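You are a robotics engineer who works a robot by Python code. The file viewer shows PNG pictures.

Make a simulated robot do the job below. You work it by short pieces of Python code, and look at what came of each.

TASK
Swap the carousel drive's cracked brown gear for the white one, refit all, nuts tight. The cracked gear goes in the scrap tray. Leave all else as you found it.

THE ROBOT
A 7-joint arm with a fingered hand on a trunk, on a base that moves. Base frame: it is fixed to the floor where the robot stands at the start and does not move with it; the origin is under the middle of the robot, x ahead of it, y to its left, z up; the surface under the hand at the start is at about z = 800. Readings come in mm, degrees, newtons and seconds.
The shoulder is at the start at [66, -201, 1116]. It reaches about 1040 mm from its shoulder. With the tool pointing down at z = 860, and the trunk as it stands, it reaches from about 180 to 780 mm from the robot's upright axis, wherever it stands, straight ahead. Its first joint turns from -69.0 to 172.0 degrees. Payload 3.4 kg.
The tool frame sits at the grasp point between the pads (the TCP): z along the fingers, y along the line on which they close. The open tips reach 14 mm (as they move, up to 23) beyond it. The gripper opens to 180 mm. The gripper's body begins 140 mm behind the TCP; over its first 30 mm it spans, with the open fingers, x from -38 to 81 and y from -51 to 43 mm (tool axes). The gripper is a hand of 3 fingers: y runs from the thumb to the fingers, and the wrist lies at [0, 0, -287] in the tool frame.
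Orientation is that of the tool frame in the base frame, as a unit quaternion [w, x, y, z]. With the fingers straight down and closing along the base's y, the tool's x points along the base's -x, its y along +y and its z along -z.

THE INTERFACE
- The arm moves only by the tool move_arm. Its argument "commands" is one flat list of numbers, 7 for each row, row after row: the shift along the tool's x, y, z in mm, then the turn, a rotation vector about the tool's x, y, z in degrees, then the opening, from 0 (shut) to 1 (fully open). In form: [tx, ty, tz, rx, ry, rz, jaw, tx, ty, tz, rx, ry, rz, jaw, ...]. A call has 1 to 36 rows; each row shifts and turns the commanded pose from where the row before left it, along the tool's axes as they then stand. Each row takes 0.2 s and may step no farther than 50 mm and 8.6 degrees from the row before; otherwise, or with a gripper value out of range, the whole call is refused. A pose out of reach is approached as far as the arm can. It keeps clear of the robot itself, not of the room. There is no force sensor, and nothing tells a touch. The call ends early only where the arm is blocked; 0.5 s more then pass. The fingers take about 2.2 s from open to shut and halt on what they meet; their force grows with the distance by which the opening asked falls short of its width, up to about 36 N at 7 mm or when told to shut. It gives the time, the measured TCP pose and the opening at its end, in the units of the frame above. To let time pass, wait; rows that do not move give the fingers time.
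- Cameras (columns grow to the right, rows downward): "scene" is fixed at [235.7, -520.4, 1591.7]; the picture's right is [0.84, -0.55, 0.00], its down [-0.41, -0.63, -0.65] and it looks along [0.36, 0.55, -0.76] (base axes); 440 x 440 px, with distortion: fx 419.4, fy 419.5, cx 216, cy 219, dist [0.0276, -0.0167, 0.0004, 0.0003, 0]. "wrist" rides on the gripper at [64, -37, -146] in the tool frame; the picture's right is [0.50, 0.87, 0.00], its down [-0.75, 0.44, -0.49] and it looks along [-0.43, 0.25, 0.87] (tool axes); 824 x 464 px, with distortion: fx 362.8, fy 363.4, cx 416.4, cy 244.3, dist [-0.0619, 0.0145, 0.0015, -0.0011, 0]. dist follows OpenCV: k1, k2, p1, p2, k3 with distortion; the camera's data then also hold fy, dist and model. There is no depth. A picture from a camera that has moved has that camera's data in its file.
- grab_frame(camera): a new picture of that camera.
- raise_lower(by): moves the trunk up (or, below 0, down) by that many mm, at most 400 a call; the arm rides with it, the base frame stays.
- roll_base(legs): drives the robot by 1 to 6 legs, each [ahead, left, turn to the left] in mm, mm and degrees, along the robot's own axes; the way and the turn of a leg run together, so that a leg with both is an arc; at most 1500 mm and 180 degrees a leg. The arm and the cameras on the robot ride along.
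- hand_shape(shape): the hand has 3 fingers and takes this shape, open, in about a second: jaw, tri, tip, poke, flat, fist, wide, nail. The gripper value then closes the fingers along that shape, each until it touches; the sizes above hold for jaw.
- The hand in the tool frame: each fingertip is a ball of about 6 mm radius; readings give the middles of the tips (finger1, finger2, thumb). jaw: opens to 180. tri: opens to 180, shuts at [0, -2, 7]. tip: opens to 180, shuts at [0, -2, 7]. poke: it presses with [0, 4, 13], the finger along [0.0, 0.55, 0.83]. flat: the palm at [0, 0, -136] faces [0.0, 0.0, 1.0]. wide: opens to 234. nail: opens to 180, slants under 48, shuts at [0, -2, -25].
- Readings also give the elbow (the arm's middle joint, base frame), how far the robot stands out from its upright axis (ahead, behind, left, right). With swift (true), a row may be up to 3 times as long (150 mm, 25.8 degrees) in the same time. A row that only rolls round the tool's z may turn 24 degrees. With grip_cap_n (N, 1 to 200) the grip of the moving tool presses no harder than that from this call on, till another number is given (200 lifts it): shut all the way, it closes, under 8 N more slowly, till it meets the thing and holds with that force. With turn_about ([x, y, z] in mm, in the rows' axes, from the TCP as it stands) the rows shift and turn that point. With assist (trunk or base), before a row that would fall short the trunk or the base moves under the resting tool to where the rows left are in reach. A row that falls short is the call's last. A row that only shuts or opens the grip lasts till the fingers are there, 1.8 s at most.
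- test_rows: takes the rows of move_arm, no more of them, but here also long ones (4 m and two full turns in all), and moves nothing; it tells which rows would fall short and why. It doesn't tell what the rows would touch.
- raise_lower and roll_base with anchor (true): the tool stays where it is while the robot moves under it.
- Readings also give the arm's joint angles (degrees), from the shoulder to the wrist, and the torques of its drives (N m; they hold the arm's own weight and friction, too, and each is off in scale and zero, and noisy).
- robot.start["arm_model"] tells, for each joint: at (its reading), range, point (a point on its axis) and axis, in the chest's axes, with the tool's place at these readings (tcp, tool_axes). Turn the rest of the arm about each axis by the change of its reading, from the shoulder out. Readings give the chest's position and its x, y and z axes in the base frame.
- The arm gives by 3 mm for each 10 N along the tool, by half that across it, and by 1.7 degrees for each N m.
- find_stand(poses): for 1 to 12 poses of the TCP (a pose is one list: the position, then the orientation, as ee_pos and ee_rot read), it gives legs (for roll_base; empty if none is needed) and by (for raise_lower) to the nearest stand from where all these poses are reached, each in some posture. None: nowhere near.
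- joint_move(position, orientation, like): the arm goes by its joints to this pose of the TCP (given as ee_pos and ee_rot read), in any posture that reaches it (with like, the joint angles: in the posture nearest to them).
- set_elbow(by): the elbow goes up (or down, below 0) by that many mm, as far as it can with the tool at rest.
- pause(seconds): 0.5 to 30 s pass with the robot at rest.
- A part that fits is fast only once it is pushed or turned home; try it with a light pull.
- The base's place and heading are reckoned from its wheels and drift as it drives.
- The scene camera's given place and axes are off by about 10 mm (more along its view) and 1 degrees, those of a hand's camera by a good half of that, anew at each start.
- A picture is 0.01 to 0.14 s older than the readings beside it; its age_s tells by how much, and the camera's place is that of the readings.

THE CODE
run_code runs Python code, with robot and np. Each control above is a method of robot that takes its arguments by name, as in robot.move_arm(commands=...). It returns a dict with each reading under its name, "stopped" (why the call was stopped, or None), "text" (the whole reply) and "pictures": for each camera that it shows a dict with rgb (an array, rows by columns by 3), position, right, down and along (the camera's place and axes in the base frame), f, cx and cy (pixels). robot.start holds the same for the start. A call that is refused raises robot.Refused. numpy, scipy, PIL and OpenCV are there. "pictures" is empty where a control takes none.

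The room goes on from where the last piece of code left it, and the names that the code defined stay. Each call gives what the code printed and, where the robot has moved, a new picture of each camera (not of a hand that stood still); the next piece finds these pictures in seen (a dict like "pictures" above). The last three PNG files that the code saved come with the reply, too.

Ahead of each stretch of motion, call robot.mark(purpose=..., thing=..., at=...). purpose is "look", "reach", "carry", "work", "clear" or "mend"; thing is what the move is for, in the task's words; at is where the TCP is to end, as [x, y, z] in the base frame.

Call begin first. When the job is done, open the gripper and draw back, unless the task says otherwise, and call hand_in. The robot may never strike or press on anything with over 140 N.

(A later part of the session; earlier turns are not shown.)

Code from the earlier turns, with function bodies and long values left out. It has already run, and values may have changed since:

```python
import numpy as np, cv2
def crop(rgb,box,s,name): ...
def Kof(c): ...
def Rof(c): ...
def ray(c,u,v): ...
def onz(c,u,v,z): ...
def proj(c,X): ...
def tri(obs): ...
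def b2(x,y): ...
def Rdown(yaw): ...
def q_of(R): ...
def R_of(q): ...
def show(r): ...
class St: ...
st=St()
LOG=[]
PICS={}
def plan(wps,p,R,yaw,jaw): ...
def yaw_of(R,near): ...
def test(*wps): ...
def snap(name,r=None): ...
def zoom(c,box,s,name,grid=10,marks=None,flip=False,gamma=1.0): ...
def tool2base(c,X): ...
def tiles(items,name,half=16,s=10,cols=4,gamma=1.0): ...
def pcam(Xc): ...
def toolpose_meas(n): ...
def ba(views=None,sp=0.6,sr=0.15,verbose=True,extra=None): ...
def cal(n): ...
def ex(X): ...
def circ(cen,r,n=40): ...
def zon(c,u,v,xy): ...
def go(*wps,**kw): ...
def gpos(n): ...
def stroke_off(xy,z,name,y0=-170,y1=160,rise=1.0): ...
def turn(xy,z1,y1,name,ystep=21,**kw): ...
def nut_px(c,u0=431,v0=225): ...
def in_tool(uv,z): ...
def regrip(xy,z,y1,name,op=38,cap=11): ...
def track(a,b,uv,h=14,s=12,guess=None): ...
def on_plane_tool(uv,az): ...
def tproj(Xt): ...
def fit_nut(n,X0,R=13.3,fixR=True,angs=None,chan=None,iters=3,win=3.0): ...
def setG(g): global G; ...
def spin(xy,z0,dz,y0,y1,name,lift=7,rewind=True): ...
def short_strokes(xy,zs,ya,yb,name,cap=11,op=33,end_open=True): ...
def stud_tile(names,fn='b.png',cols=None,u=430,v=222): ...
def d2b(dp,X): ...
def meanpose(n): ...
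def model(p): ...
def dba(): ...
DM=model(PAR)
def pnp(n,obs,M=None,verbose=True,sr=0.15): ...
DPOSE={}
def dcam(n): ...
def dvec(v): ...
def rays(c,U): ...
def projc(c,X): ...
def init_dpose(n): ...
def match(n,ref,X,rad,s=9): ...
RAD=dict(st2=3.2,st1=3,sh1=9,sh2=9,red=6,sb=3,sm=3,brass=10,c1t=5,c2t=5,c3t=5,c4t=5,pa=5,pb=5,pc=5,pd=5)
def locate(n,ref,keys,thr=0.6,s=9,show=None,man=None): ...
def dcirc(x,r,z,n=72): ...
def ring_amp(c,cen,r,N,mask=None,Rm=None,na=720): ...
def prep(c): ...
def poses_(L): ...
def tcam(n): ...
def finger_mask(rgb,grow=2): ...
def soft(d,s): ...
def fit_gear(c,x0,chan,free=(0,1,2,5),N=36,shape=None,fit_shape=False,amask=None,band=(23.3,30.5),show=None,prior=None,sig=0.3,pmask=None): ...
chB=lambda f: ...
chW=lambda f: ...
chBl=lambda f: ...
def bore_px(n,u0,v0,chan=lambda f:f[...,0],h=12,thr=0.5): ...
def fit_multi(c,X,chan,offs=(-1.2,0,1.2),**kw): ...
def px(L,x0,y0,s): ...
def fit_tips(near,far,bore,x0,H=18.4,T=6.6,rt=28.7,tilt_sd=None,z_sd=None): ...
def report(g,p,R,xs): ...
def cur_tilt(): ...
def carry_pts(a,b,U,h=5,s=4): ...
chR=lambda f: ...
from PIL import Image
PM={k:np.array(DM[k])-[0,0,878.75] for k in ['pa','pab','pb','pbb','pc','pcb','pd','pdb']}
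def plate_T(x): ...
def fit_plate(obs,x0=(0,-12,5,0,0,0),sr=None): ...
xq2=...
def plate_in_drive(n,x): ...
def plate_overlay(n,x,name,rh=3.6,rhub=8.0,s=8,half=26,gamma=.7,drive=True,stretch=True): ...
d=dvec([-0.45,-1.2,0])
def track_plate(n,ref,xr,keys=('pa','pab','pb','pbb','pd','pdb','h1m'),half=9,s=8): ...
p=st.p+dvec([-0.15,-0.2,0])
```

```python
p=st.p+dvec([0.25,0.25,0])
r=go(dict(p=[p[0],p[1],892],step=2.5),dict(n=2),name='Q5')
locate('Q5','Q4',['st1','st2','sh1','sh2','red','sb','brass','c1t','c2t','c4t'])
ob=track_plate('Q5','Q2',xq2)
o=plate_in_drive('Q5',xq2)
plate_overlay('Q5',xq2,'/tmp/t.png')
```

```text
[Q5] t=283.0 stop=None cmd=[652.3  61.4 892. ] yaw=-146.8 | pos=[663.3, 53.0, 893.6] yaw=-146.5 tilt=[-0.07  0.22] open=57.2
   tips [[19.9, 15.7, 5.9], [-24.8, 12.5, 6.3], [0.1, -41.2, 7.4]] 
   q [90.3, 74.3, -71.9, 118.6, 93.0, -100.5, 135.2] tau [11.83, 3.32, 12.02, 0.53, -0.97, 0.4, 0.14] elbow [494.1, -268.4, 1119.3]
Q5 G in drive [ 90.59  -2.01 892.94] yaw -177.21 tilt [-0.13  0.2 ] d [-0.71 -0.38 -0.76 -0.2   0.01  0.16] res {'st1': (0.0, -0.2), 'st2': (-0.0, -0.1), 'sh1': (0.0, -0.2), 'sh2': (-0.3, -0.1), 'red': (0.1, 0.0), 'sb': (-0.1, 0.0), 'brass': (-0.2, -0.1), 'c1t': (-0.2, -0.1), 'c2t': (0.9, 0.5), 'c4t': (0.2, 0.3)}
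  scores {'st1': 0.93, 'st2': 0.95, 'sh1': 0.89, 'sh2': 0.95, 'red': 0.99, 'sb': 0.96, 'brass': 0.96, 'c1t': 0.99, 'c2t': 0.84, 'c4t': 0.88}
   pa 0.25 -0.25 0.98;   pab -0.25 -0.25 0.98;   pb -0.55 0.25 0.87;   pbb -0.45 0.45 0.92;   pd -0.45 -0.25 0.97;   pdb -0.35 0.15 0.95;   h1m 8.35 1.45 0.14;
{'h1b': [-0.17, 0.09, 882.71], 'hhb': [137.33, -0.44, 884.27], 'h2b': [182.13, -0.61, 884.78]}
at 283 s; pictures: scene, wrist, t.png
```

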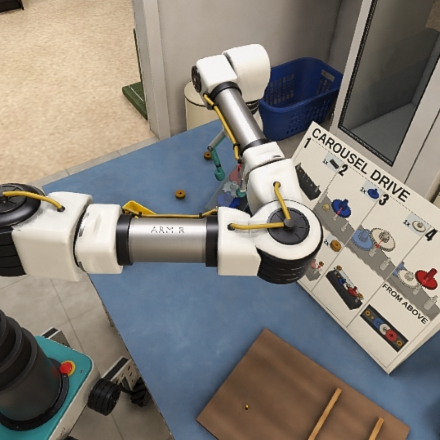

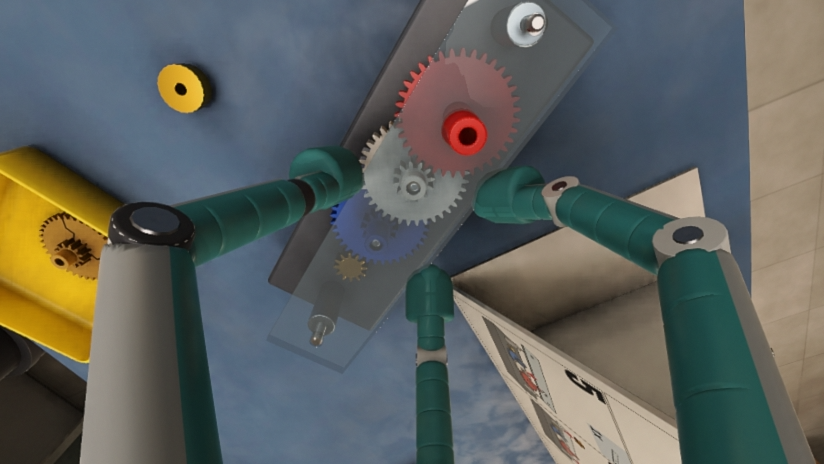

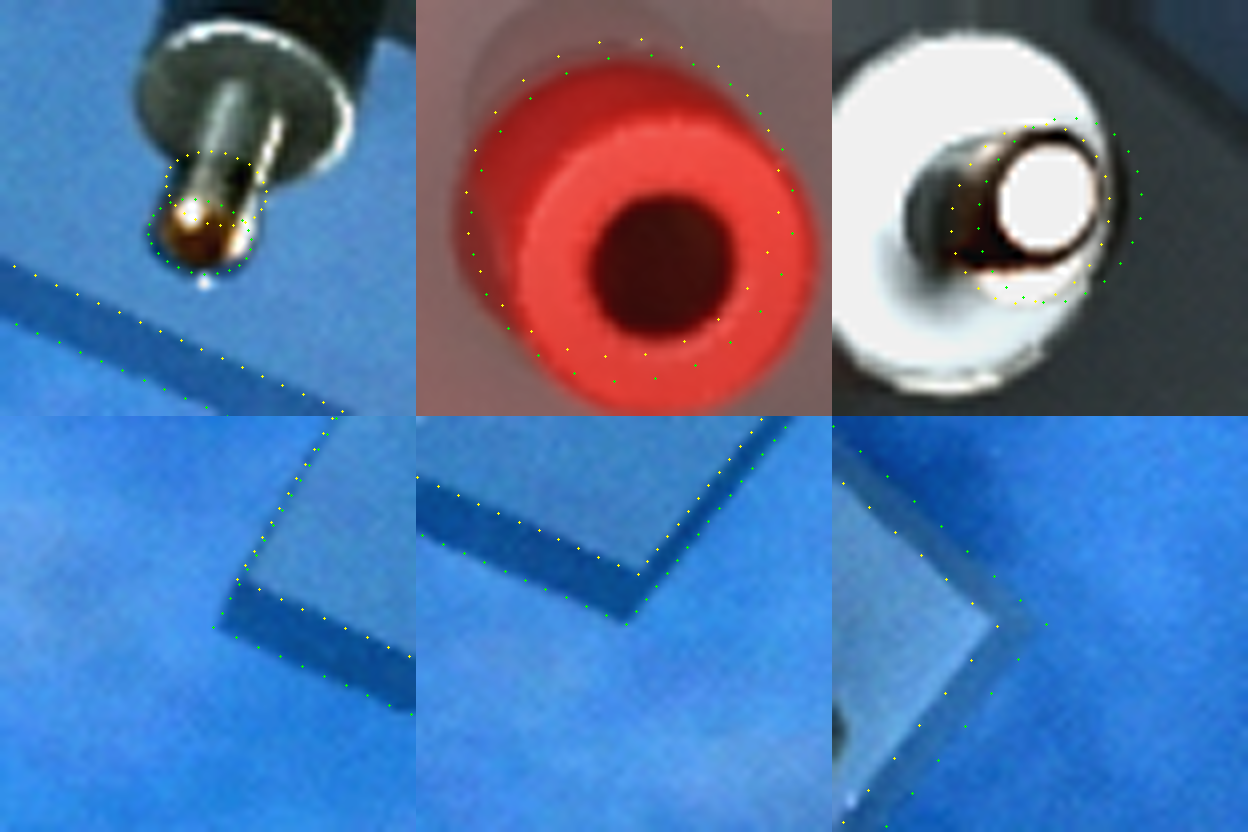

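```python
p=st.p+dvec([0.15,0.15,0])
r=go(dict(p=[p[0],p[1],881.7],step=3),dict(n=2),name='Q6')
locate('Q6','P2',['st1','st2','red','sb','brass','c1t','c2t','c4t'])
ob=track_plate('Q6','Q2',xq2)
o=plate_in_drive('Q6',xq2)
plate_overlay('Q6',xq2,'/tmp/t.png')
```

```text
[Q6] t=284.3 stop=None cmd=[652.3  61.6 881.7] yaw=-146.8 | pos=[664.1, 53.5, 884.0] yaw=-146.5 tilt=[-0.07  0.22] open=57.2
   tips [[20.3, 14.8, 7.5], [-24.8, 12.5, 6.3], [0.1, -41.2, 7.4]] 
   q [89.2, 74.4, -72.3, 118.7, 92.1, -99.4, 135.1] tau [11.41, 2.4, 12.0, 0.37, -0.8, 0.42, 0.11] elbow [491.1, -268.0, 1117.6]
Q6 G in drive [ 91.    -2.19 882.94] yaw -177.27 tilt [-0.04  0.1 ] d [-0.7  -0.37 -0.79 -0.09 -0.14  0.1 ] res {'st1': (-0.1, -0.0), 'st2': (0.3, -0.3), 'red': (-0.6, 0.2), 'sb': (0.2, -0.2), 'brass': (0.2, 0.0), 'c1t': (0.0, 0.1), 'c2t': (-0.0, -0.2), 'c4t': (-0.0, 0.3)}
  scores {'st1': 0.98, 'st2': 0.97, 'red': 1.0, 'sb': 0.96, 'brass': 0.97, 'c1t': 0.99, 'c2t': 0.92, 'c4t': 0.87}
   pa -2.25 3.35 0.97;   pab -2.35 3.35 0.98;   pb -1.55 3.45 0.89;   pbb -1.35 3.65 0.94;   pd -3.35 -0.35 0.97;   pdb -3.35 -0.35 0.96;   h1m -2.35 -1.45 0.42;
{'h1b': [0.27, 0.01, 872.55], 'hhb': [137.77, -0.65, 874.35], 'h2b': [182.56, -0.87, 874.94]}
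at 284 s; pictures: scene, wrist, t.png
```

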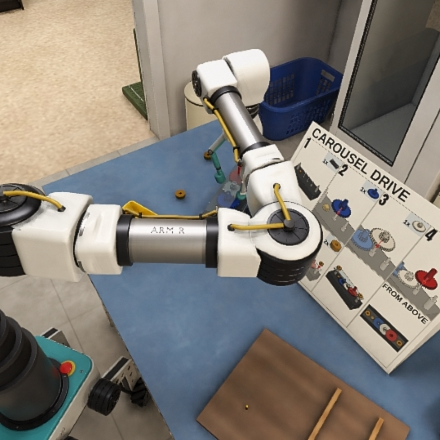

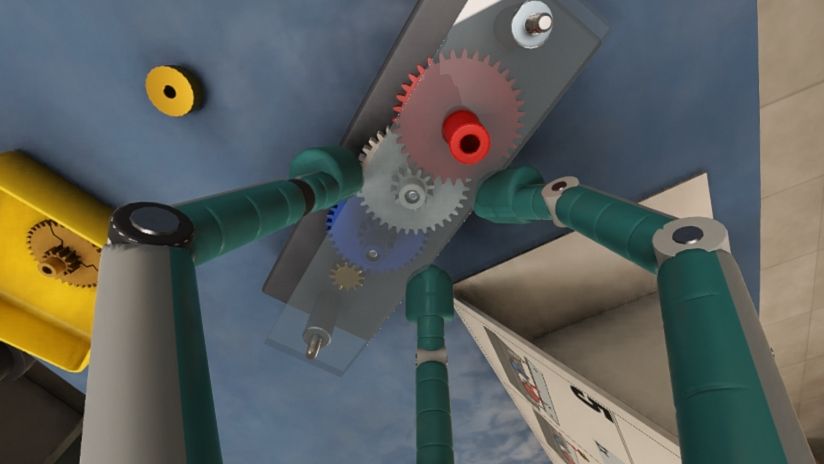

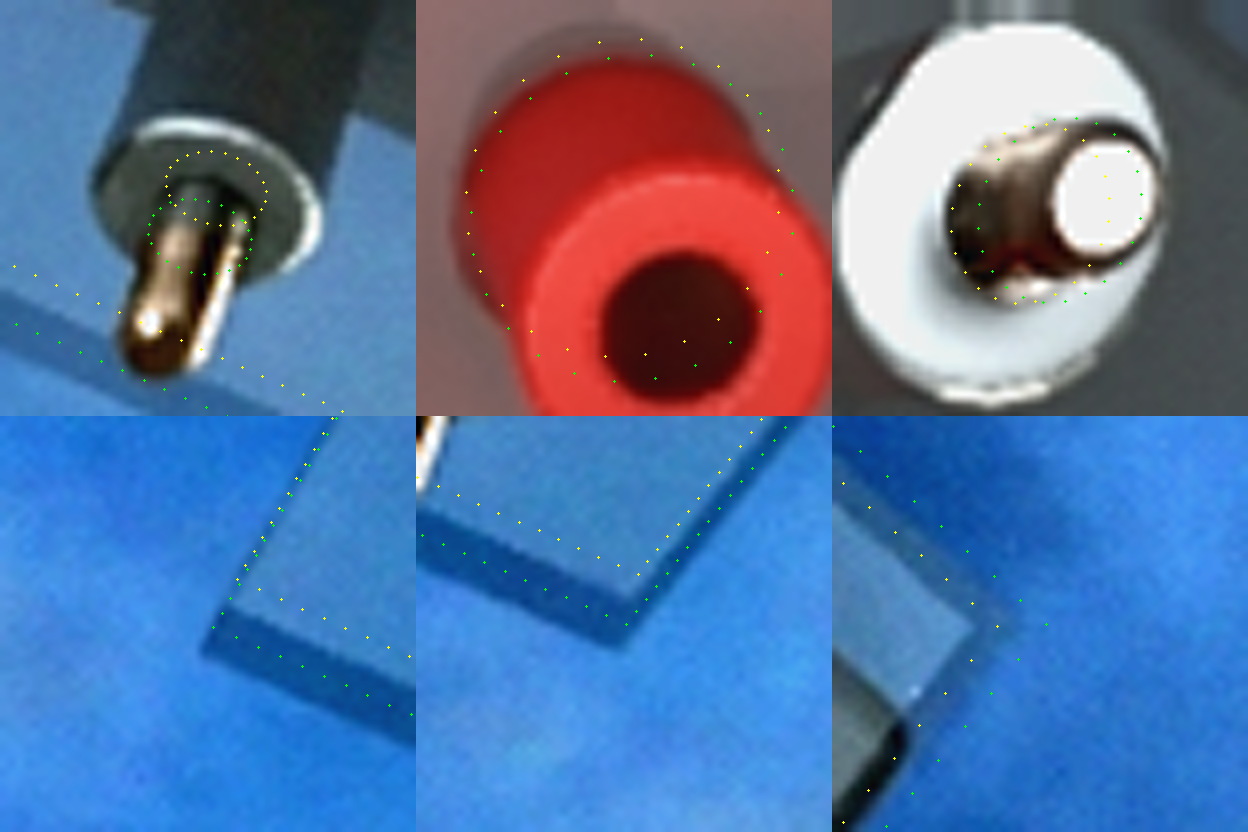

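```python
for n in ['N1g','t3','g5','t5','p5','c1','d1','d2','d3','d4','N2a','N2b','N2g','N2t0','N2c','N2d','s3','s14','s14p','e1','e2','P0']:
    c=cal(n);g=c['tp']+c['tR'].apply([.4,-1.4,0]);print(n,g.round(1),round(yaw_of(c['tR'],0),1), n in DPOSE)
for n,uv in [('Q4',(187,87)),('Q6',(170,91)),('Q2',(205,84)),('Q1',(333,331)),('Q1',(517,17))]:
    c=cal(n);X0=in_tool(uv,c['tp'][2]-815)
    try:
        X,e=fit_nut(n,X0,R=13.17)
        print(n,(c['tp']+c['tR'].apply(X[:3])).round(1),e,(c['tp']+c['tR'].apply(X0)).round(1))
    except Exception as ex: print(ex)
ims=[cv2.resize(PICS[n]['rgb'],None,fx=.75,fy=.75,interpolation=cv2.INTER_AREA) for n in ['t5','p5','c1','d2']]
Image.fromarray(np.vstack([np.hstack(ims[:2]),np.hstack(ims[2:])])).save('/tmp/m.png')
```

```text
N1g [591.7  48.3 894. ] -170.0 False
t3 [576.1  15.3 897. ] 160.1 False
g5 [575.5  16.6 897.3] -169.9 False
t5 [575.5  16.3 900.7] 160.0 False
p5 [576.3  16.5 902.7] 159.9 False
c1 [574.7  16.7 918.3] 159.8 False
d1 [559.1 163.7 820.8] -0.1 False
d2 [559.1 164.  815.3] -0.0 False
d3 [559.  164.1 814.7] -0.1 False
d4 [558.9 163.7 813.9] -0.0 False
N2a [733.5 110.1 924.8] -180.0 False
N2b [731.1 108.6 900.1] -150.0 True
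N2g [732.  108.6 895.5] -153.1 False
N2t0 [731.3 109.  895.5] -120.0 False
N2c [729.8 106.7 899.6] -150.1 False
N2d [730.2 107.9 896. ] -154.8 False
s3 [730.8 107.7 897.6] -155.1 False
s14 [731.9 108.4 898.3] -84.8 False
s14p [730.4 107.9 900.4] -84.8 False
e1 [703.7 250.1 815.7] -125.0 False
e2 [703.6 250.2 814.6] -124.9 False
P0 [657.4  55.8 913.6] -149.3 True
Q4 [559.  162.3 815.3] 0.12 [559.4 162.2 815.2]
Q6 [557.9 162.8 815.7] 0.1 [558.1 162.9 815.3]
Q2 [559.6 162.2 817.4] 0.12 [558.3 162.5 815. ]
Q1 [557.4 160.6 814. ] 0.16 [558.7 161.6 814.7]
Q1 [705.5 249.5 800.6] 0.66 [703.2 251.5 815.4]
at 284 s; pictures: m.png
```

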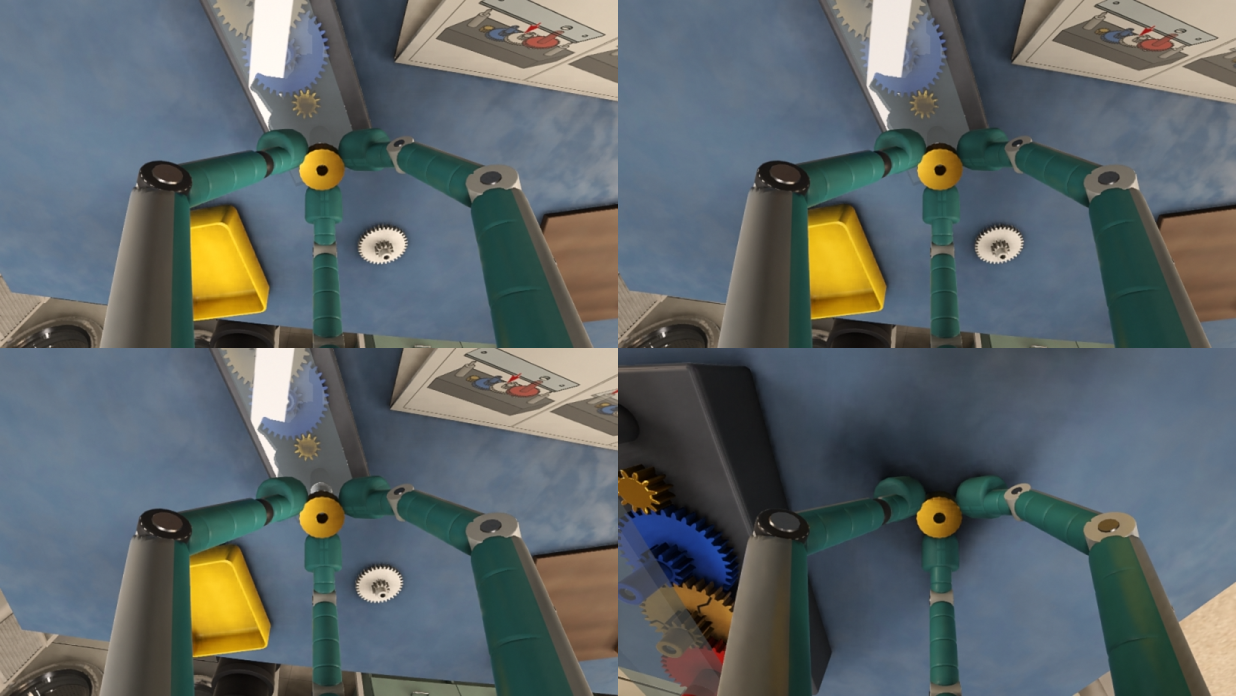

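```python
robot.mark(purpose='clear',thing='clear plate',at=[664,53.5,926])
p=st.p.copy()
r=go(dict(open=82),dict(p=[p[0],p[1],895],step=14),name='Q7',quiet=True)
setG([0.4,-1.4,0]);p=st.p.copy()
robot.mark(purpose='reach',thing='near nut',at=[558,163,836])
r=go(dict(p=[p[0],p[1],926],step=16),dict(p=[635,82,930],yaw=-122.5,open=66),dict(p=[578,142,903],yaw=-57,open=48),dict(p=[559,161.5,858],yaw=-16.2,open=44),dict(p=[557.8,162.8,836],yaw=0),dict(),name='A0')
c=cal('A0');X0=c['tR'].inv().apply(np.array([558.5,162.4,815])-c['tp']);X,e=fit_nut('A0',X0,R=13.17);print(X,e,(c['tp']+c['tR'].apply(X[:3])).round(1))
Image.fromarray(PICS['Q7']['rgb']).save('/tmp/q7.png')
```

```text
[A0] t=290.6 stop=None cmd=[557.8 162.8 836. ] yaw=0.0 | pos=[560.2, 164.1, 836.9] yaw=0.2 tilt=[-0.11  0.11] open=42.8
   tips [[24.4, 14.0, 7.1], [-23.2, 14.1, 8.4], [0.1, -27.4, 7.1]] 
   q [84.4, 62.5, -74.8, 130.6, 87.1, -96.7, 11.2] tau [12.63, 3.32, 11.19, 1.48, -0.94, 0.43, 0.13] elbow [530.9, -197.8, 1088.4]
[ 2.17 -1.31 20.34 13.17] 0.12 [558.  162.  816.3]
at 291 s; pictures: scene, wrist, q7.png
```

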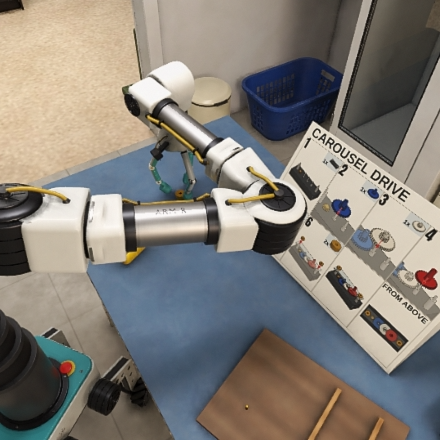

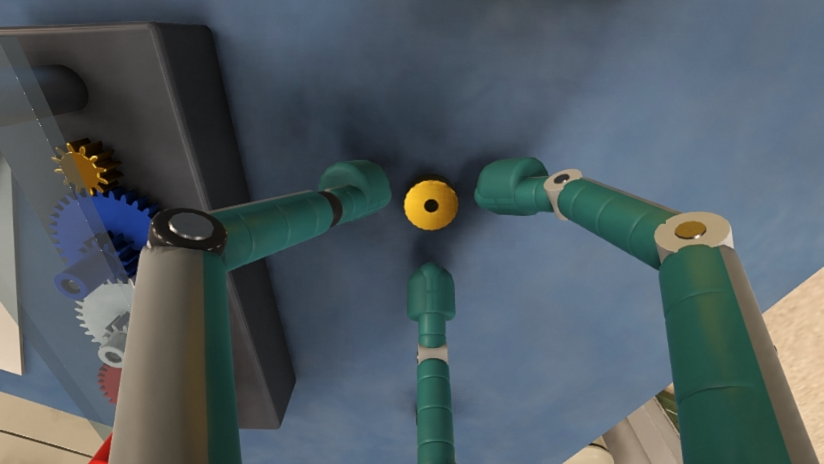

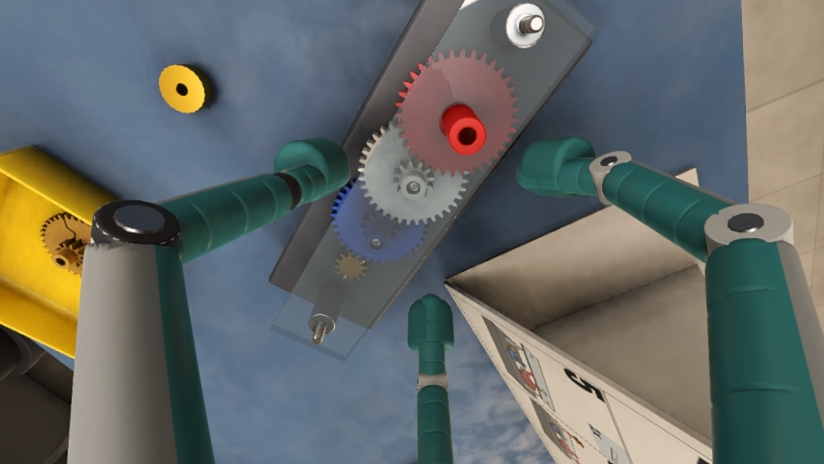

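```python
robot.mark(purpose='reach',thing='near nut',at=[557,164,814.5])
r=go(dict(p=[556.5,163,820],step=9,open=40),dict(p=[556.5,163,814.5]),dict(),dict(open=0),dict(n=2),name='A1',grip_cap_n=11)
print(fit_nut('A1',[.4,-1.4,1],R=13.17))
for n in ['t5','p5','c1','d2','d3','g5']: print(n,fit_nut(n,[.4,-1.4,1],R=13.17))
```

```text
[A1] t=293.2 stop=None cmd=[556.5 163.  814.5] yaw=0.0 | pos=[559.4, 162.3, 814.2] yaw=0.1 tilt=[-0.11  0.11] open=21.2
   tips [[14.4, 9.5, 6.9], [-13.2, 7.8, 6.8], [-0.2, -16.4, 6.8]] 
   q [82.0, 62.7, -76.0, 130.7, 84.1, -94.8, 11.1] tau [12.93, 3.4, 11.63, 1.88, -0.83, 0.33, 0.17] elbow [526.7, -202.6, 1080.4]
(array([ 0.62,  0.15, -0.83, 13.17]), 0.12)
t5 (array([ 0.98, -2.43, -1.82, 13.17]), 0.25)
p5 (array([ 1.19, -2.51, -2.01, 13.17]), 0.25)
c1 (array([ 1.11, -2.48, -1.83, 13.17]), 0.25)
d2 (array([ 0.83, -2.82, -1.79, 13.17]), 0.14)
d3 (array([ 0.74, -2.74, -1.73, 13.17]), 0.13)
g5 (array([ 0.38, -1.28, -0.29, 13.17]), 0.13)
at 293 s; pictures: scene, wrist
```

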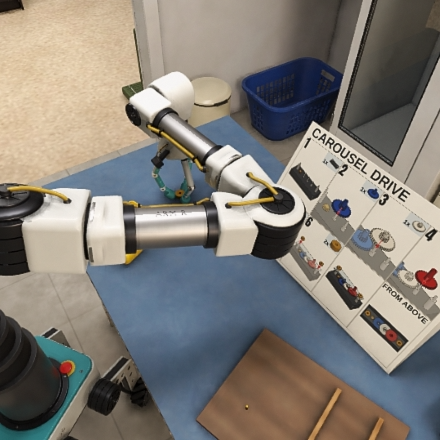

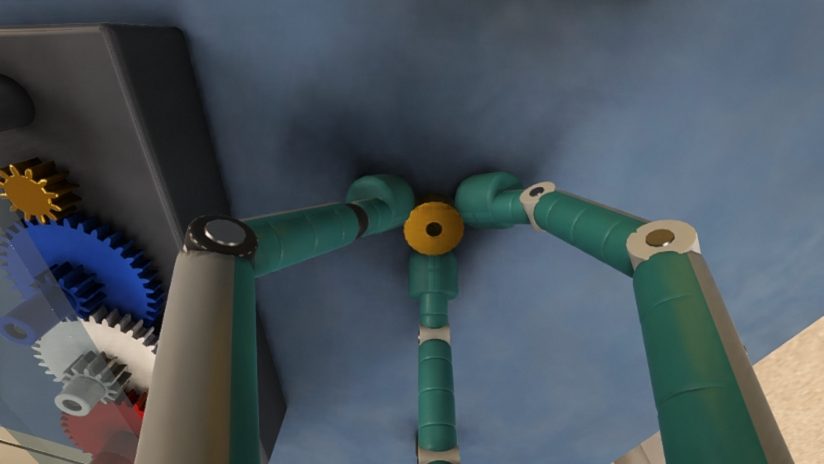

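```python
setG([0.6,0.1,0]);p=st.p.copy()
robot.mark(purpose='carry',thing='near nut',at=[574.8,16.4,909])
r=go(dict(p=[p[0],p[1],826],yaw=8),dict(p=[558,140,885],yaw=57),dict(p=[566,75,920],yaw=106),dict(p=[574,20,920],yaw=147),dict(p=[574.6,16.0,909],yaw=160),dict(n=2),name='A2')
print(fit_nut('A2',[.4,-1.4,1],R=13.17))
print(RAD)
```

```text
[A2] t=297.8 stop=None cmd=[574.6  16.  909. ] yaw=160.0 | pos=[576.0, 15.5, 909.5] yaw=160.1 tilt=[-0. -0.] open=21.4
   tips [[13.8, 8.4, 7.1], [-13.3, 7.9, 7.4], [-0.2, -16.4, 6.8]] 
   q [86.4, 84.9, -63.9, 135.6, 99.4, -101.0, -164.4] tau [7.5, 4.31, 10.77, -0.13, -0.92, 0.44, 0.12] elbow [445.0, -321.1, 1128.0]
(array([ 0.93, -0.56, -1.26, 13.17]), 0.14)
{'st2': 3.2, 'st1': 3, 'sh1': 9, 'sh2': 9, 'red': 6, 'sb': 3, 'sm': 3, 'brass': 10, 'c1t': 5, 'c2t': 5, 'c3t': 5, 'c4t': 5, 'pa': 5, 'pb': 5, 'pc': 5, 'pd': 5}
at 298 s; pictures: scene, wrist
```

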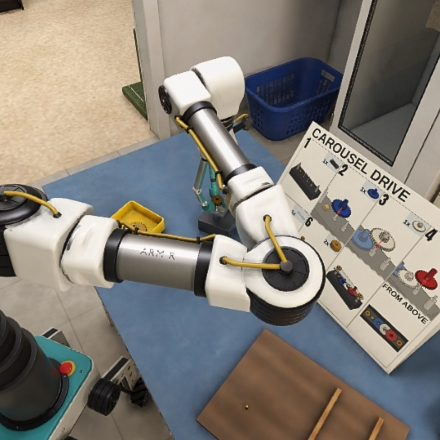

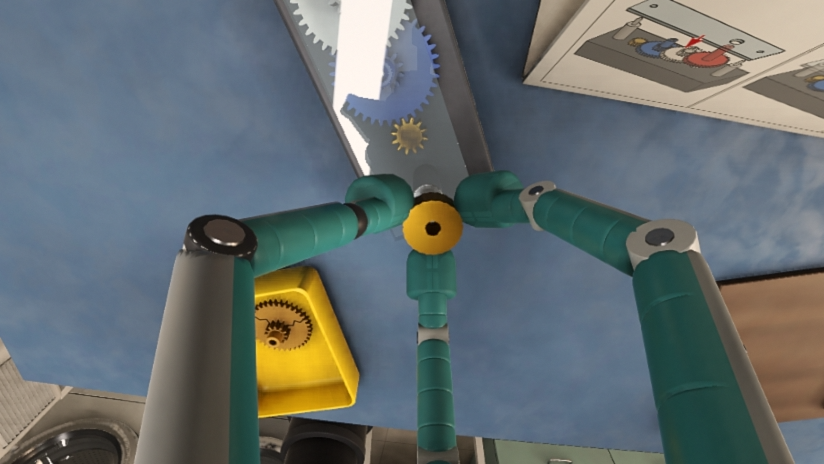

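```python
def brass_px(n,u0):
    im=PICS[n]['rgb'].astype(float);s=im[...,0]-im[...,2]
    u=np.array(u0,float)
    for it in range(4):
        yy,xx=np.mgrid[int(u[1])-24:int(u[1])+25,int(u[0])-24:int(u[0])+25];w=s[yy,xx]
        lo,hi=np.percentile(w,30),np.percentile(w,92);m=(w>(lo+hi)/2).astype(np.uint8)
        m=cv2.morphologyEx(cv2.resize(m,None,fx=4,fy=4,interpolation=cv2.INTER_NEAREST),cv2.MORPH_OPEN,cv2.getStructuringElement(cv2.MORPH_ELLIPSE,(41,41)))
        ys,xs=np.nonzero(m);u=np.array([xx[0,0]+(xs.mean()+.5)/4-.5,yy[0,0]+(ys.mean()+.5)/4-.5])
    return u
it=[]
for n in ['t5','p5','c1','A2']:
    init_dpose(n);u0=projc(dcam(n),DM['brass'])[0];u=brass_px(n,u0);p,R=DPOSE[n]
    Xb=onz(dcam(n),u,848.44) if True else None
    Xn,e=fit_nut(n,[.4,-1.4,1],R=13.17);Xn=p+R.apply(Xn[:3])
    print(n,u0.round(1),u.round(1),'brass',np.round(Xb,2),'nut',Xn.round(2),'nut-brass',(Xn-np.ravel(Xb)+[28.48,0,848.44]).round(2))
    it+=[(n,PICS[n],*u),(n,PICS[n],*projc(dcam(n),DM['sh1'])[0])]
tiles(it,'/tmp/t.png',half=26,s=6,cols=4,gamma=.7)
```

```text
Traceback (most recent call last):
  File "code127", line 13, in <module>
    Xb=onz(dcam(n),u,848.44) if True else None
       ~~~^^^^^^^^^^^^^^^^^^
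TypeError: onz() missing 1 required positional argument: 'z'
at 298 s; pictures: none, as the robot has not moved
```

```python
it=[]
for n in ['t5','p5','c1','A2']:
    init_dpose(n);u0=projc(dcam(n),DM['brass'])[0];u=brass_px(n,u0);p,R=DPOSE[n]
    Xb=onz(dcam(n),u[0],u[1],848.44)
    Xn,e=fit_nut(n,[.4,-1.4,1],R=13.17);Xn=p+R.apply(Xn[:3])
    print(n,u0.round(1),u.round(1),'brass',np.round(Xb,2),'nut',Xn.round(2),'nut-brass',(Xn-np.ravel(Xb)+[28.48,0,848.44]).round(2))
    it+=[(n,PICS[n],*u),(n,PICS[n],*projc(dcam(n),DM['sh1'])[0])]
tiles(it,'/tmp/t.png',half=26,s=6,cols=4,gamma=.7)
```

```text
t5 [410.7 140.8] [407.5 132.4] brass [ 33.26  -0.03 848.44] nut [  3.02   0.79 902.53] nut-brass [ -1.75   0.82 902.53]
p5 [410.9 141.5] [406.4 137.9] brass [ 31.13   1.57 848.44] nut [  4.07   0.45 904.74] nut-brass [  1.42  -1.11 904.74]
c1 [411.8 132.5] [409.4 132.1] brass [ 29.22   1.23 848.44] nut [  2.71   1.44 920.15] nut-brass [  1.97   0.21 920.15]
A2 [410.4 138.3] [407.5 134.1] brass [ 31.2    0.69 848.44] nut [  2.22  -0.99 910.94] nut-brass [ -0.5   -1.68 910.94]
at 298 s; pictures: t.png
```

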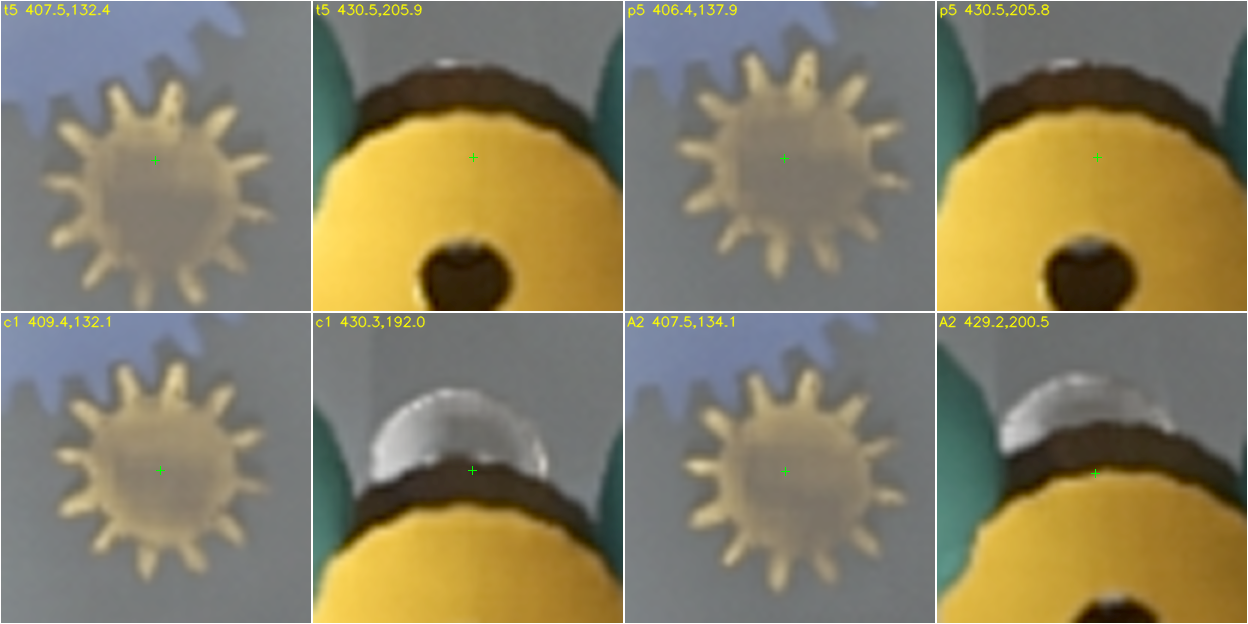

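```python
it=[]
for n in ['t5','p5','c1','A2']:
    init_dpose(n);p,R=DPOSE[n]
    for ref in ['Q6','P3']:
        u,v=match(n,ref,DM['brass'],11,9)
        Xb=onz(dcam(n),u[0],u[1],848.44)
        Xn,e=fit_nut(n,[.4,-1.4,1],R=13.17);Xn=p+R.apply(Xn[:3])
        print(n,ref,u.round(1),round(v,2),'brass',np.round(Xb,2),'nut',Xn.round(2),'nut-brass',(Xn-np.ravel(Xb)+[28.48,0,848.44]).round(2))
    it+=[(n,PICS[n],*u)]
tiles(it,'/tmp/t.png',half=26,s=6,cols=4,gamma=.7)
for n in ['t5','p5','c1','A2']: print(n,in_tool(bore_px(n),-1.5).round(2) if 'bore_px' in globals() else '')
```

```text
t5 Q6 [407.5 137.7] 0.7 brass [ 30.63   1.02 848.44] nut [  3.02   0.79 902.53] nut-brass [  0.88  -0.23 902.53]
t5 P3 [407.1 137.6] 0.7 brass [ 30.77   1.18 848.44] nut [  3.02   0.79 902.53] nut-brass [  0.73  -0.39 902.53]
p5 Q6 [407.3 138.3] 0.7 brass [ 30.77   1.19 848.44] nut [  4.07   0.45 904.74] nut-brass [  1.78  -0.73 904.74]
p5 P3 [406.9 138.1] 0.71 brass [ 30.93   1.35 848.44] nut [  4.07   0.45 904.74] nut-brass [  1.62  -0.9  904.74]
c1 Q6 [409.3 131.4] 0.76 brass [ 29.61   1.15 848.44] nut [  2.71   1.44 920.15] nut-brass [  1.58   0.29 920.15]
c1 P3 [408.9 131.2] 0.76 brass [ 29.76   1.3  848.44] nut [  2.71   1.44 920.15] nut-brass [  1.43   0.14 920.15]
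A2 Q6 [408.7 135. ] 0.7 brass [ 30.52   0.25 848.44] nut [  2.22  -0.99 910.94] nut-brass [  0.18  -1.24 910.94]
A2 P3 [408.3 134.8] 0.71 brass [ 30.68   0.42 848.44] nut [  2.22  -0.99 910.94] nut-brass [  0.02  -1.41 910.94]
Traceback (most recent call last):
  File "code129", line 11, in <module>
    for n in ['t5','p5','c1','A2']: print(n,in_tool(bore_px(n),-1.5).round(2) if 'bore_px' in globals() else '')
                                                    ~~~~~~~^^^
TypeError: bore_px() missing 2 required positional arguments: 'u0' and 'v0'
at 298 s; pictures: t.png
```

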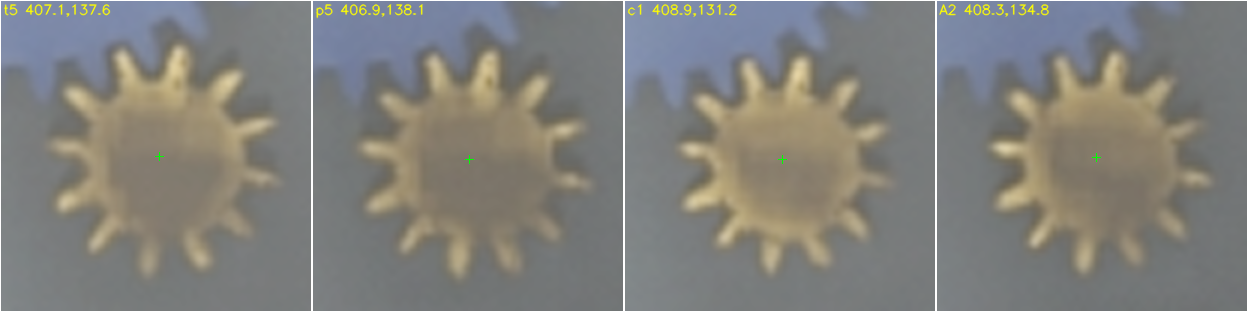

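```python
def nut_vs_stud1(n,ref='Q6'):
    init_dpose(n);p,R=DPOSE[n];u,v=match(n,ref,DM['brass'],11,9);Xb=onz(dcam(n),u[0],u[1],848.44)
    Xt,e=fit_nut(n,[.4,-1.4,0],R=13.17);Xn=p+R.apply(Xt[:3])
    print(n,'nut in tool',Xt[:3],e,'brass',np.round(Xb,2),round(v,2),'nut vs stud',(Xn-np.ravel(Xb)+[28.48,0,848.44]).round(2))
setG([0.8,-0.5,0])
p=st.p+dvec([0.2,1.2,0])
robot.mark(purpose='carry',thing='near nut',at=[574.5,17,897])
r=go(dict(p=[p[0],p[1],904]),dict(p=[p[0],p[1],899],step=2.5),dict(n=2),name='A3')
nut_vs_stud1('A3')
```

```text
[A3] t=298.8 stop=None cmd=[574.6  17.6 899. ] yaw=160.0 | pos=[575.1, 15.9, 901.6] yaw=160.1 tilt=[-0. -0.] open=21.5
   tips [[13.8, 8.4, 7.1], [-13.3, 7.9, 7.4], [-0.2, -17.0, 6.7]] 
   q [85.3, 85.0, -64.6, 135.9, 98.1, -99.7, -164.3] tau [7.36, 4.33, 10.6, -0.4, -1.05, 0.48, 0.16] elbow [445.4, -319.9, 1126.5]
A3 nut in tool [ 1.24 -1.13 -1.92] 0.23 brass [ 30.04   0.27 848.44] 0.68 nut vs stud [  1.35  -0.04 902.46]
at 299 s; pictures: scene, wrist
```

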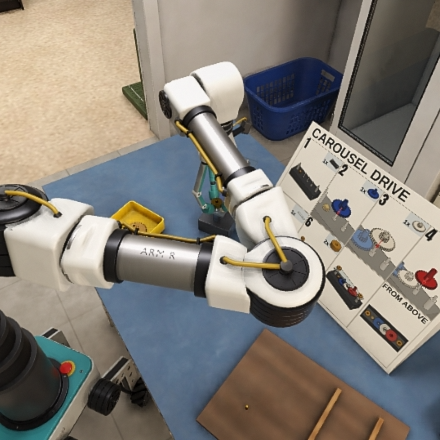

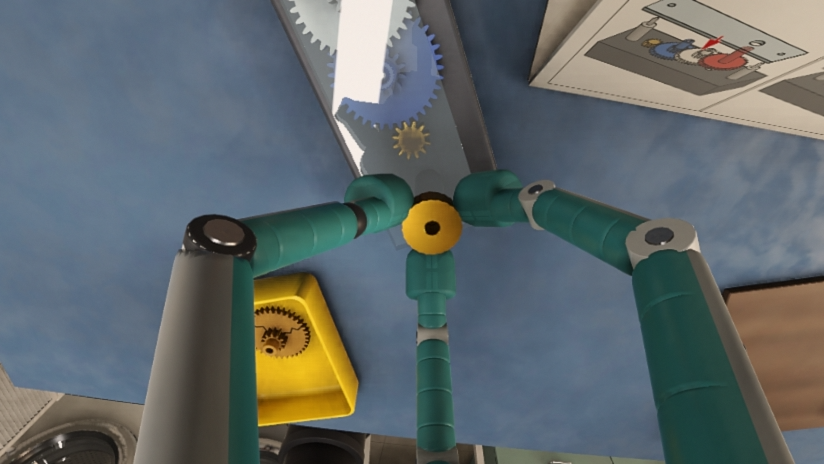

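```python
tiles([(n,PICS[n],432,222) for n in ['A2','A3','t5','p5','g5','t4']],'/tmp/t.png',half=40,s=5,cols=3,gamma=.6)
for n in ['A2','A3','t5','p5','g5','t4','g4','t3']:
    p1,R1,p2,R2=toolpose_meas(n);print(n,p1.round(1),p2.round(1),fit_nut(n,[.4,-1.4,0],R=13.17))
for l in LOG:
    if abs(l[0][0]-574.8)<3 and abs(l[0][1]-16.4)<3: print(l[0].round(1),round(l[1]),l[3]['t'],l[3]['ee_pos'],l[3]['opening'],l[3]['joint torques'])
```

```text
A2 [576.   15.5 909.5] [575.1  14.3 909.9] (array([ 0.92, -0.55, -1.24, 13.17]), 0.14)
A3 [575.1  15.9 901.6] [575.   15.8 899.5] (array([ 1.24, -1.13, -1.92, 13.17]), 0.23)
t5 [573.6  15.4 900.6] [575.7  14.8 900.8] (array([ 0.97, -2.43, -1.8 , 13.17]), 0.25)
p5 [575.8  15.  902.7] [575.2  15.7 902.8] (array([ 1.19, -2.51, -2.  , 13.17]), 0.25)
g5 [575.4  15.6 897.7] [575.3  14.7 896.9] (array([ 0.39, -1.28, -0.3 , 13.17]), 0.13)
t4 [573.7  16.1 897.2] [574.6  16.3 896.8] (array([ 1.2 , -0.61, -0.82, 13.17]), 0.13)
g4 [576.2  16.6 895.2] [575.9  15.9 895.5] (array([-0.34, -0.49, -0.83, 13.17]), 0.13)
t3 [575.9  14.3 897. ] [574.5  14.  897. ] (array([-0.54, -2.15,  0.39, 13.17]), 0.25)
[573.7  17.  904. ] -170 35.5 [575.4, 15.9, 904.3] 48.9 [7.59, 1.95, 10.74, -0.58, -0.79, 0.41, 0.09]
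[574.8  16.4 895. ] -170 37.7 [575.6, 13.8, 894.3] 22.5 [7.44, 1.85, 11.27, -0.39, -1.01, 0.27, 0.14]
[574.8  16.4 895. ] -60 39.7 [577.3, 17.1, 896.6] 22.2 [6.99, 3.77, 10.9, 0.26, -0.25, -0.1, 0.12]
[574.8  16.4 895. ] 160 42.6 [573.8, 14.0, 894.9] 21.9 [6.76, 4.92, 10.33, -0.95, -1.11, -0.1, 0.09]
[574.8  16.4 895.7] -170 48.6 [575.1, 15.9, 895.9] 23.5 [7.73, 5.89, 10.76, -0.5, -1.07, 0.4, 0.15]
[574.8  16.4 897.2] 160 52.9 [575.9, 14.3, 897.0] 23.2 [7.69, 7.54, 11.28, 0.06, -0.21, 0.75, 0.11]
[574.8  16.4 899.2] 160 53.7 [575.9, 13.8, 897.4] 23.4 [9.51, 6.66, 12.52, 0.4, -0.62, 1.0, 0.17]
[574.8  16.4 897. ] 160 55.4 [575.5, 15.2, 897.6] 40.0 [7.38, 8.19, 10.62, -0.17, -0.87, 0.39, 0.13]
[574.8  16.4 897. ] -170 58.8 [576.1, 16.2, 895.5] 39.9 [7.42, 7.19, 10.99, -0.42, -0.76, 0.25, 0.14]
[574.8  16.4 897. ] -170 60.1 [576.2, 16.6, 895.2] 20.3 [7.42, 7.88, 10.68, 0.03, -0.7, -0.03, 0.15]
[574.8  16.4 899.5] 160 64.3 [573.7, 16.1, 897.2] 20.9 [8.25, 9.49, 12.51, -1.12, -1.68, -0.39, 0.13]
[574.8  16.4 898. ] -170 69.9 [575.4, 15.6, 897.7] 20.1 [7.41, 8.81, 10.72, -0.32, -1.2, -0.15, 0.16]
[574.8  16.4 900.7] 160 74.2 [573.6, 15.4, 900.6] 20.1 [7.63, 10.42, 11.03, -0.11, -0.99, 0.4, 0.12]
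[574.8  16.4 904. ] 160 75.0 [575.8, 15.0, 902.7] 20.1 [8.25, 9.49, 11.13, -0.28, -0.79, 0.23, 0.22]
[574.8  16.4 918. ] 160 75.9 [574.0, 15.2, 918.6] 20.1 [8.06, 6.87, 10.41, -0.75, -0.78, 0.23, 0.08]
[574.6  16.  909. ] 160 297.8 [576.0, 15.5, 909.5] 21.4 [7.5, 4.31, 10.77, -0.13, -0.92, 0.44, 0.12]
[574.6  17.6 899. ] 160 298.8 [575.1, 15.9, 901.6] 21.5 [7.36, 4.33, 10.6, -0.4, -1.05, 0.48, 0.16]
at 299 s; pictures: t.png
```

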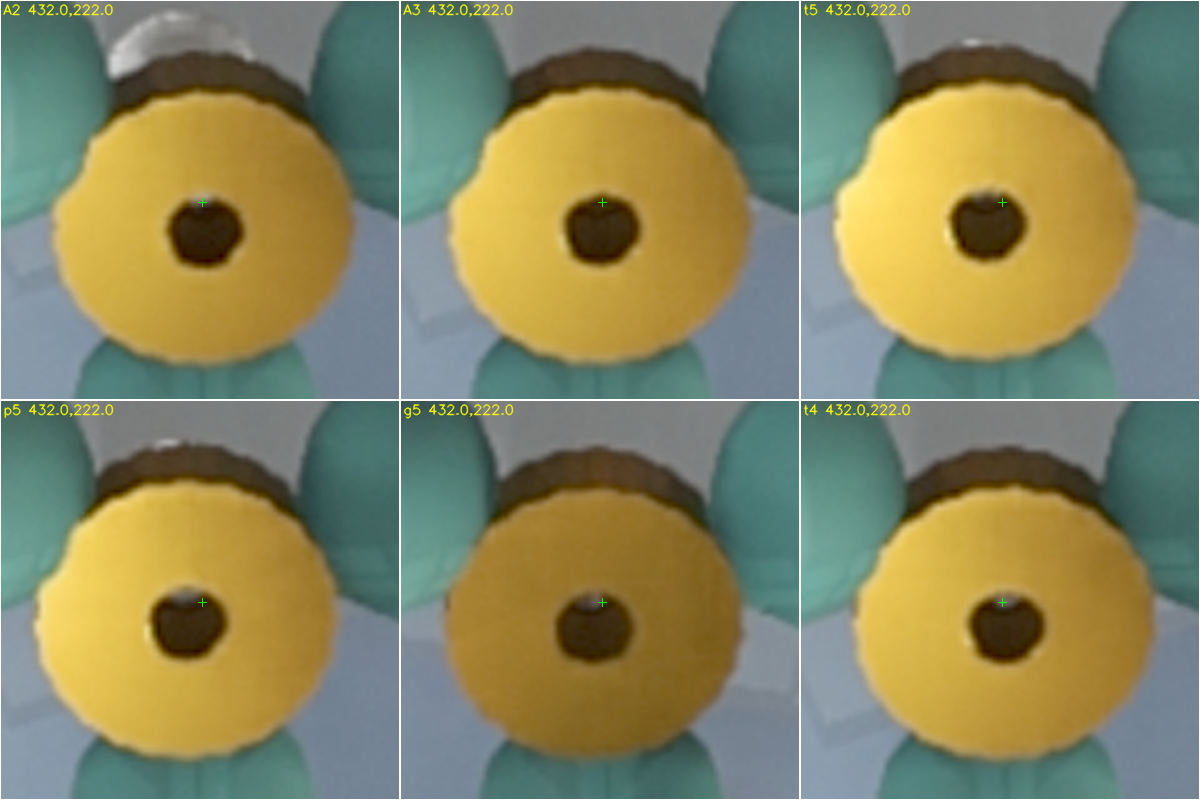

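```python
p=st.p+dvec([-0.3,-0.1,0])
r=go(dict(p=[p[0],p[1],895.8],step=1.7),dict(n=2),name='A4')
nut_vs_stud1('A4');print(toolpose_meas('A4')[0],toolpose_meas('A4')[2])
tiles([(n,PICS[n],432,222) for n in ['A3','A4','t4']],'/tmp/t.png',half=40,s=5,cols=3,gamma=.6)
```

```text
[A4] t=299.7 stop=None cmd=[574.3  17.4 895.8] yaw=160.0 | pos=[575.6, 15.4, 897.4] yaw=160.1 tilt=[-0.09  0.13] open=21.6
   tips [[13.8, 8.4, 7.1], [-14.1, 7.6, 6.9], [-0.2, -17.0, 6.7]] 
   q [84.9, 85.1, -64.9, 136.0, 97.7, -99.3, -164.5] tau [8.02, 3.94, 11.53, -1.1, -1.81, 0.75, 0.12] elbow [446.8, -320.3, 1128.2]
A4 nut in tool [ 0.4  -0.68 -1.28] 0.13 brass [ 30.69  -0.58 848.44] 0.74 nut vs stud [  0.01   0.1  898.41]
[575.6  15.4 897.4] [575.89  14.68 896.86]
at 300 s; pictures: scene, wrist, t.png
```

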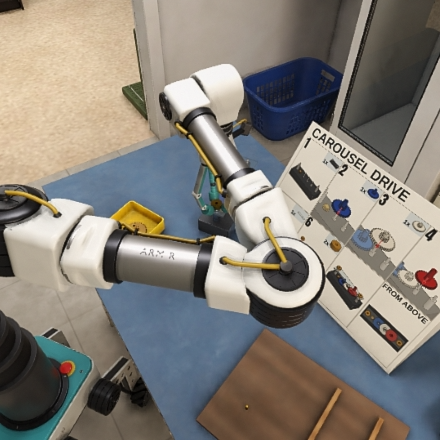

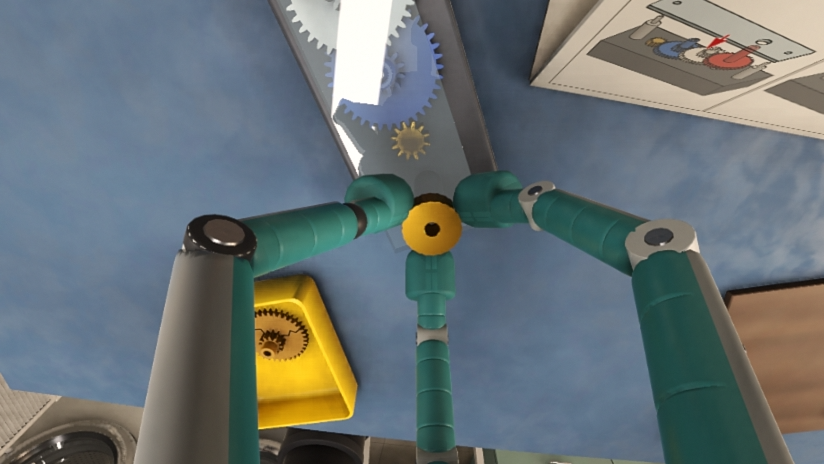

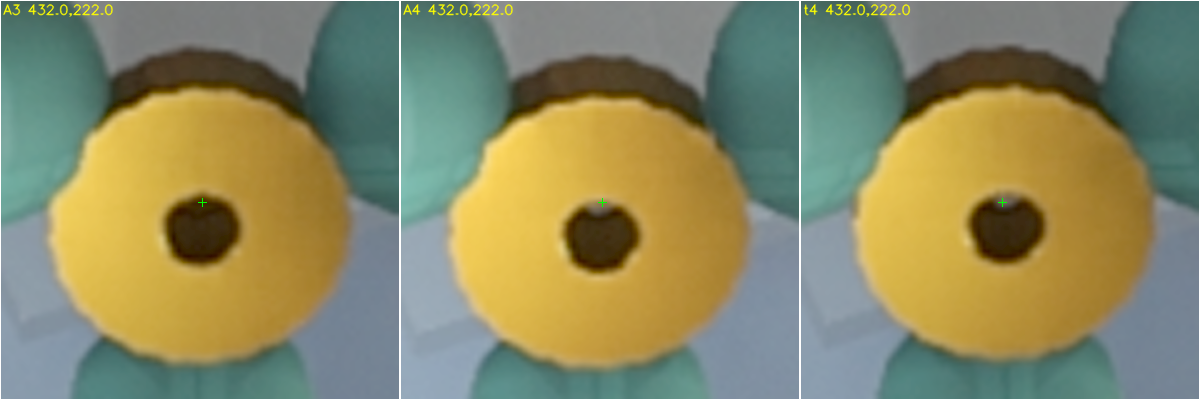

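```python
setG([0.4,-0.9,0]);print(st.p)
robot.mark(purpose='work',thing='near nut',at=[574.5,16.8,895])
xy=[574.5,16.9]
r=turn(xy,894.9,-170,'A5')
r=go(dict(),name='A5',quiet=False)
def nut_state(n):
    c=cal(n);X,e=fit_nut(n,[.4,-1.4,0],R=13.17);print(n,'nut in tool',X[:3],e,'base',(c['tp']+c['tR'].apply(X[:3])).round(2))
nut_state('A5')
def drive_chk(n,ref='Q6'):
    init_dpose(n);o=[]
    for k in ['brass','sb','red','st2','c1t','c2t']:
        u0=projc(dcam(n),DM[k])[0]
        if not(5<u0[0]<818 and 5<u0[1]<458): continue
        u,v=match(n,ref,DM[k],RAD[k],12)
        if v>.65: o.append((k,(np.ravel(onz(dcam(n),u[0],u[1],DM[k][2]))-DM[k])[:2].round(1).tolist(),round(v,2)))
    print(n,'drive offsets',o)
drive_chk('A5')
```

```text
[574.1  17.9 895.8]
[A5] t=303.9 stop=None cmd=[574.5  16.9 894.9] yaw=-170.0 | pos=[575.8, 14.7, 896.4] yaw=-169.9 tilt=[-0.11 -0.01] open=22.2
   tips [[13.7, 7.0, 6.3], [-13.1, 5.8, 6.9], [-0.6, -18.4, 6.9]] 
   q [81.9, 85.2, -62.8, 136.0, 96.9, -99.0, 165.2] tau [7.01, 4.64, 10.86, -0.76, -1.63, 0.21, 0.18] elbow [444.6, -325.5, 1127.0]
[A5] t=304.2 stop=None cmd=[574.5  16.9 894.9] yaw=-170.0 | pos=[575.8, 14.8, 896.4] yaw=-169.9 tilt=[-0.11 -0.01] open=22.2
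   tips [[13.7, 7.0, 6.3], [-13.1, 5.8, 6.9], [-0.6, -18.4, 6.9]] 
   q [81.8, 85.2, -62.8, 136.0, 96.8, -99.0, 165.2] tau [7.38, 4.73, 10.74, -0.95, -1.55, 0.27, 0.14] elbow [444.6, -325.5, 1127.0]
A5 nut in tool [ 0.4  -1.67 -1.1 ] 0.13 base [576.01  15.97 897.02]
A5 drive offsets [('brass', [2.3, -0.3], 0.83), ('sb', [2.0, -0.3], 0.74), ('c1t', [-4.4, 5.5], 0.72), ('c2t', [-7.1, -6.9], 0.77)]
at 304 s; pictures: scene, wrist
```

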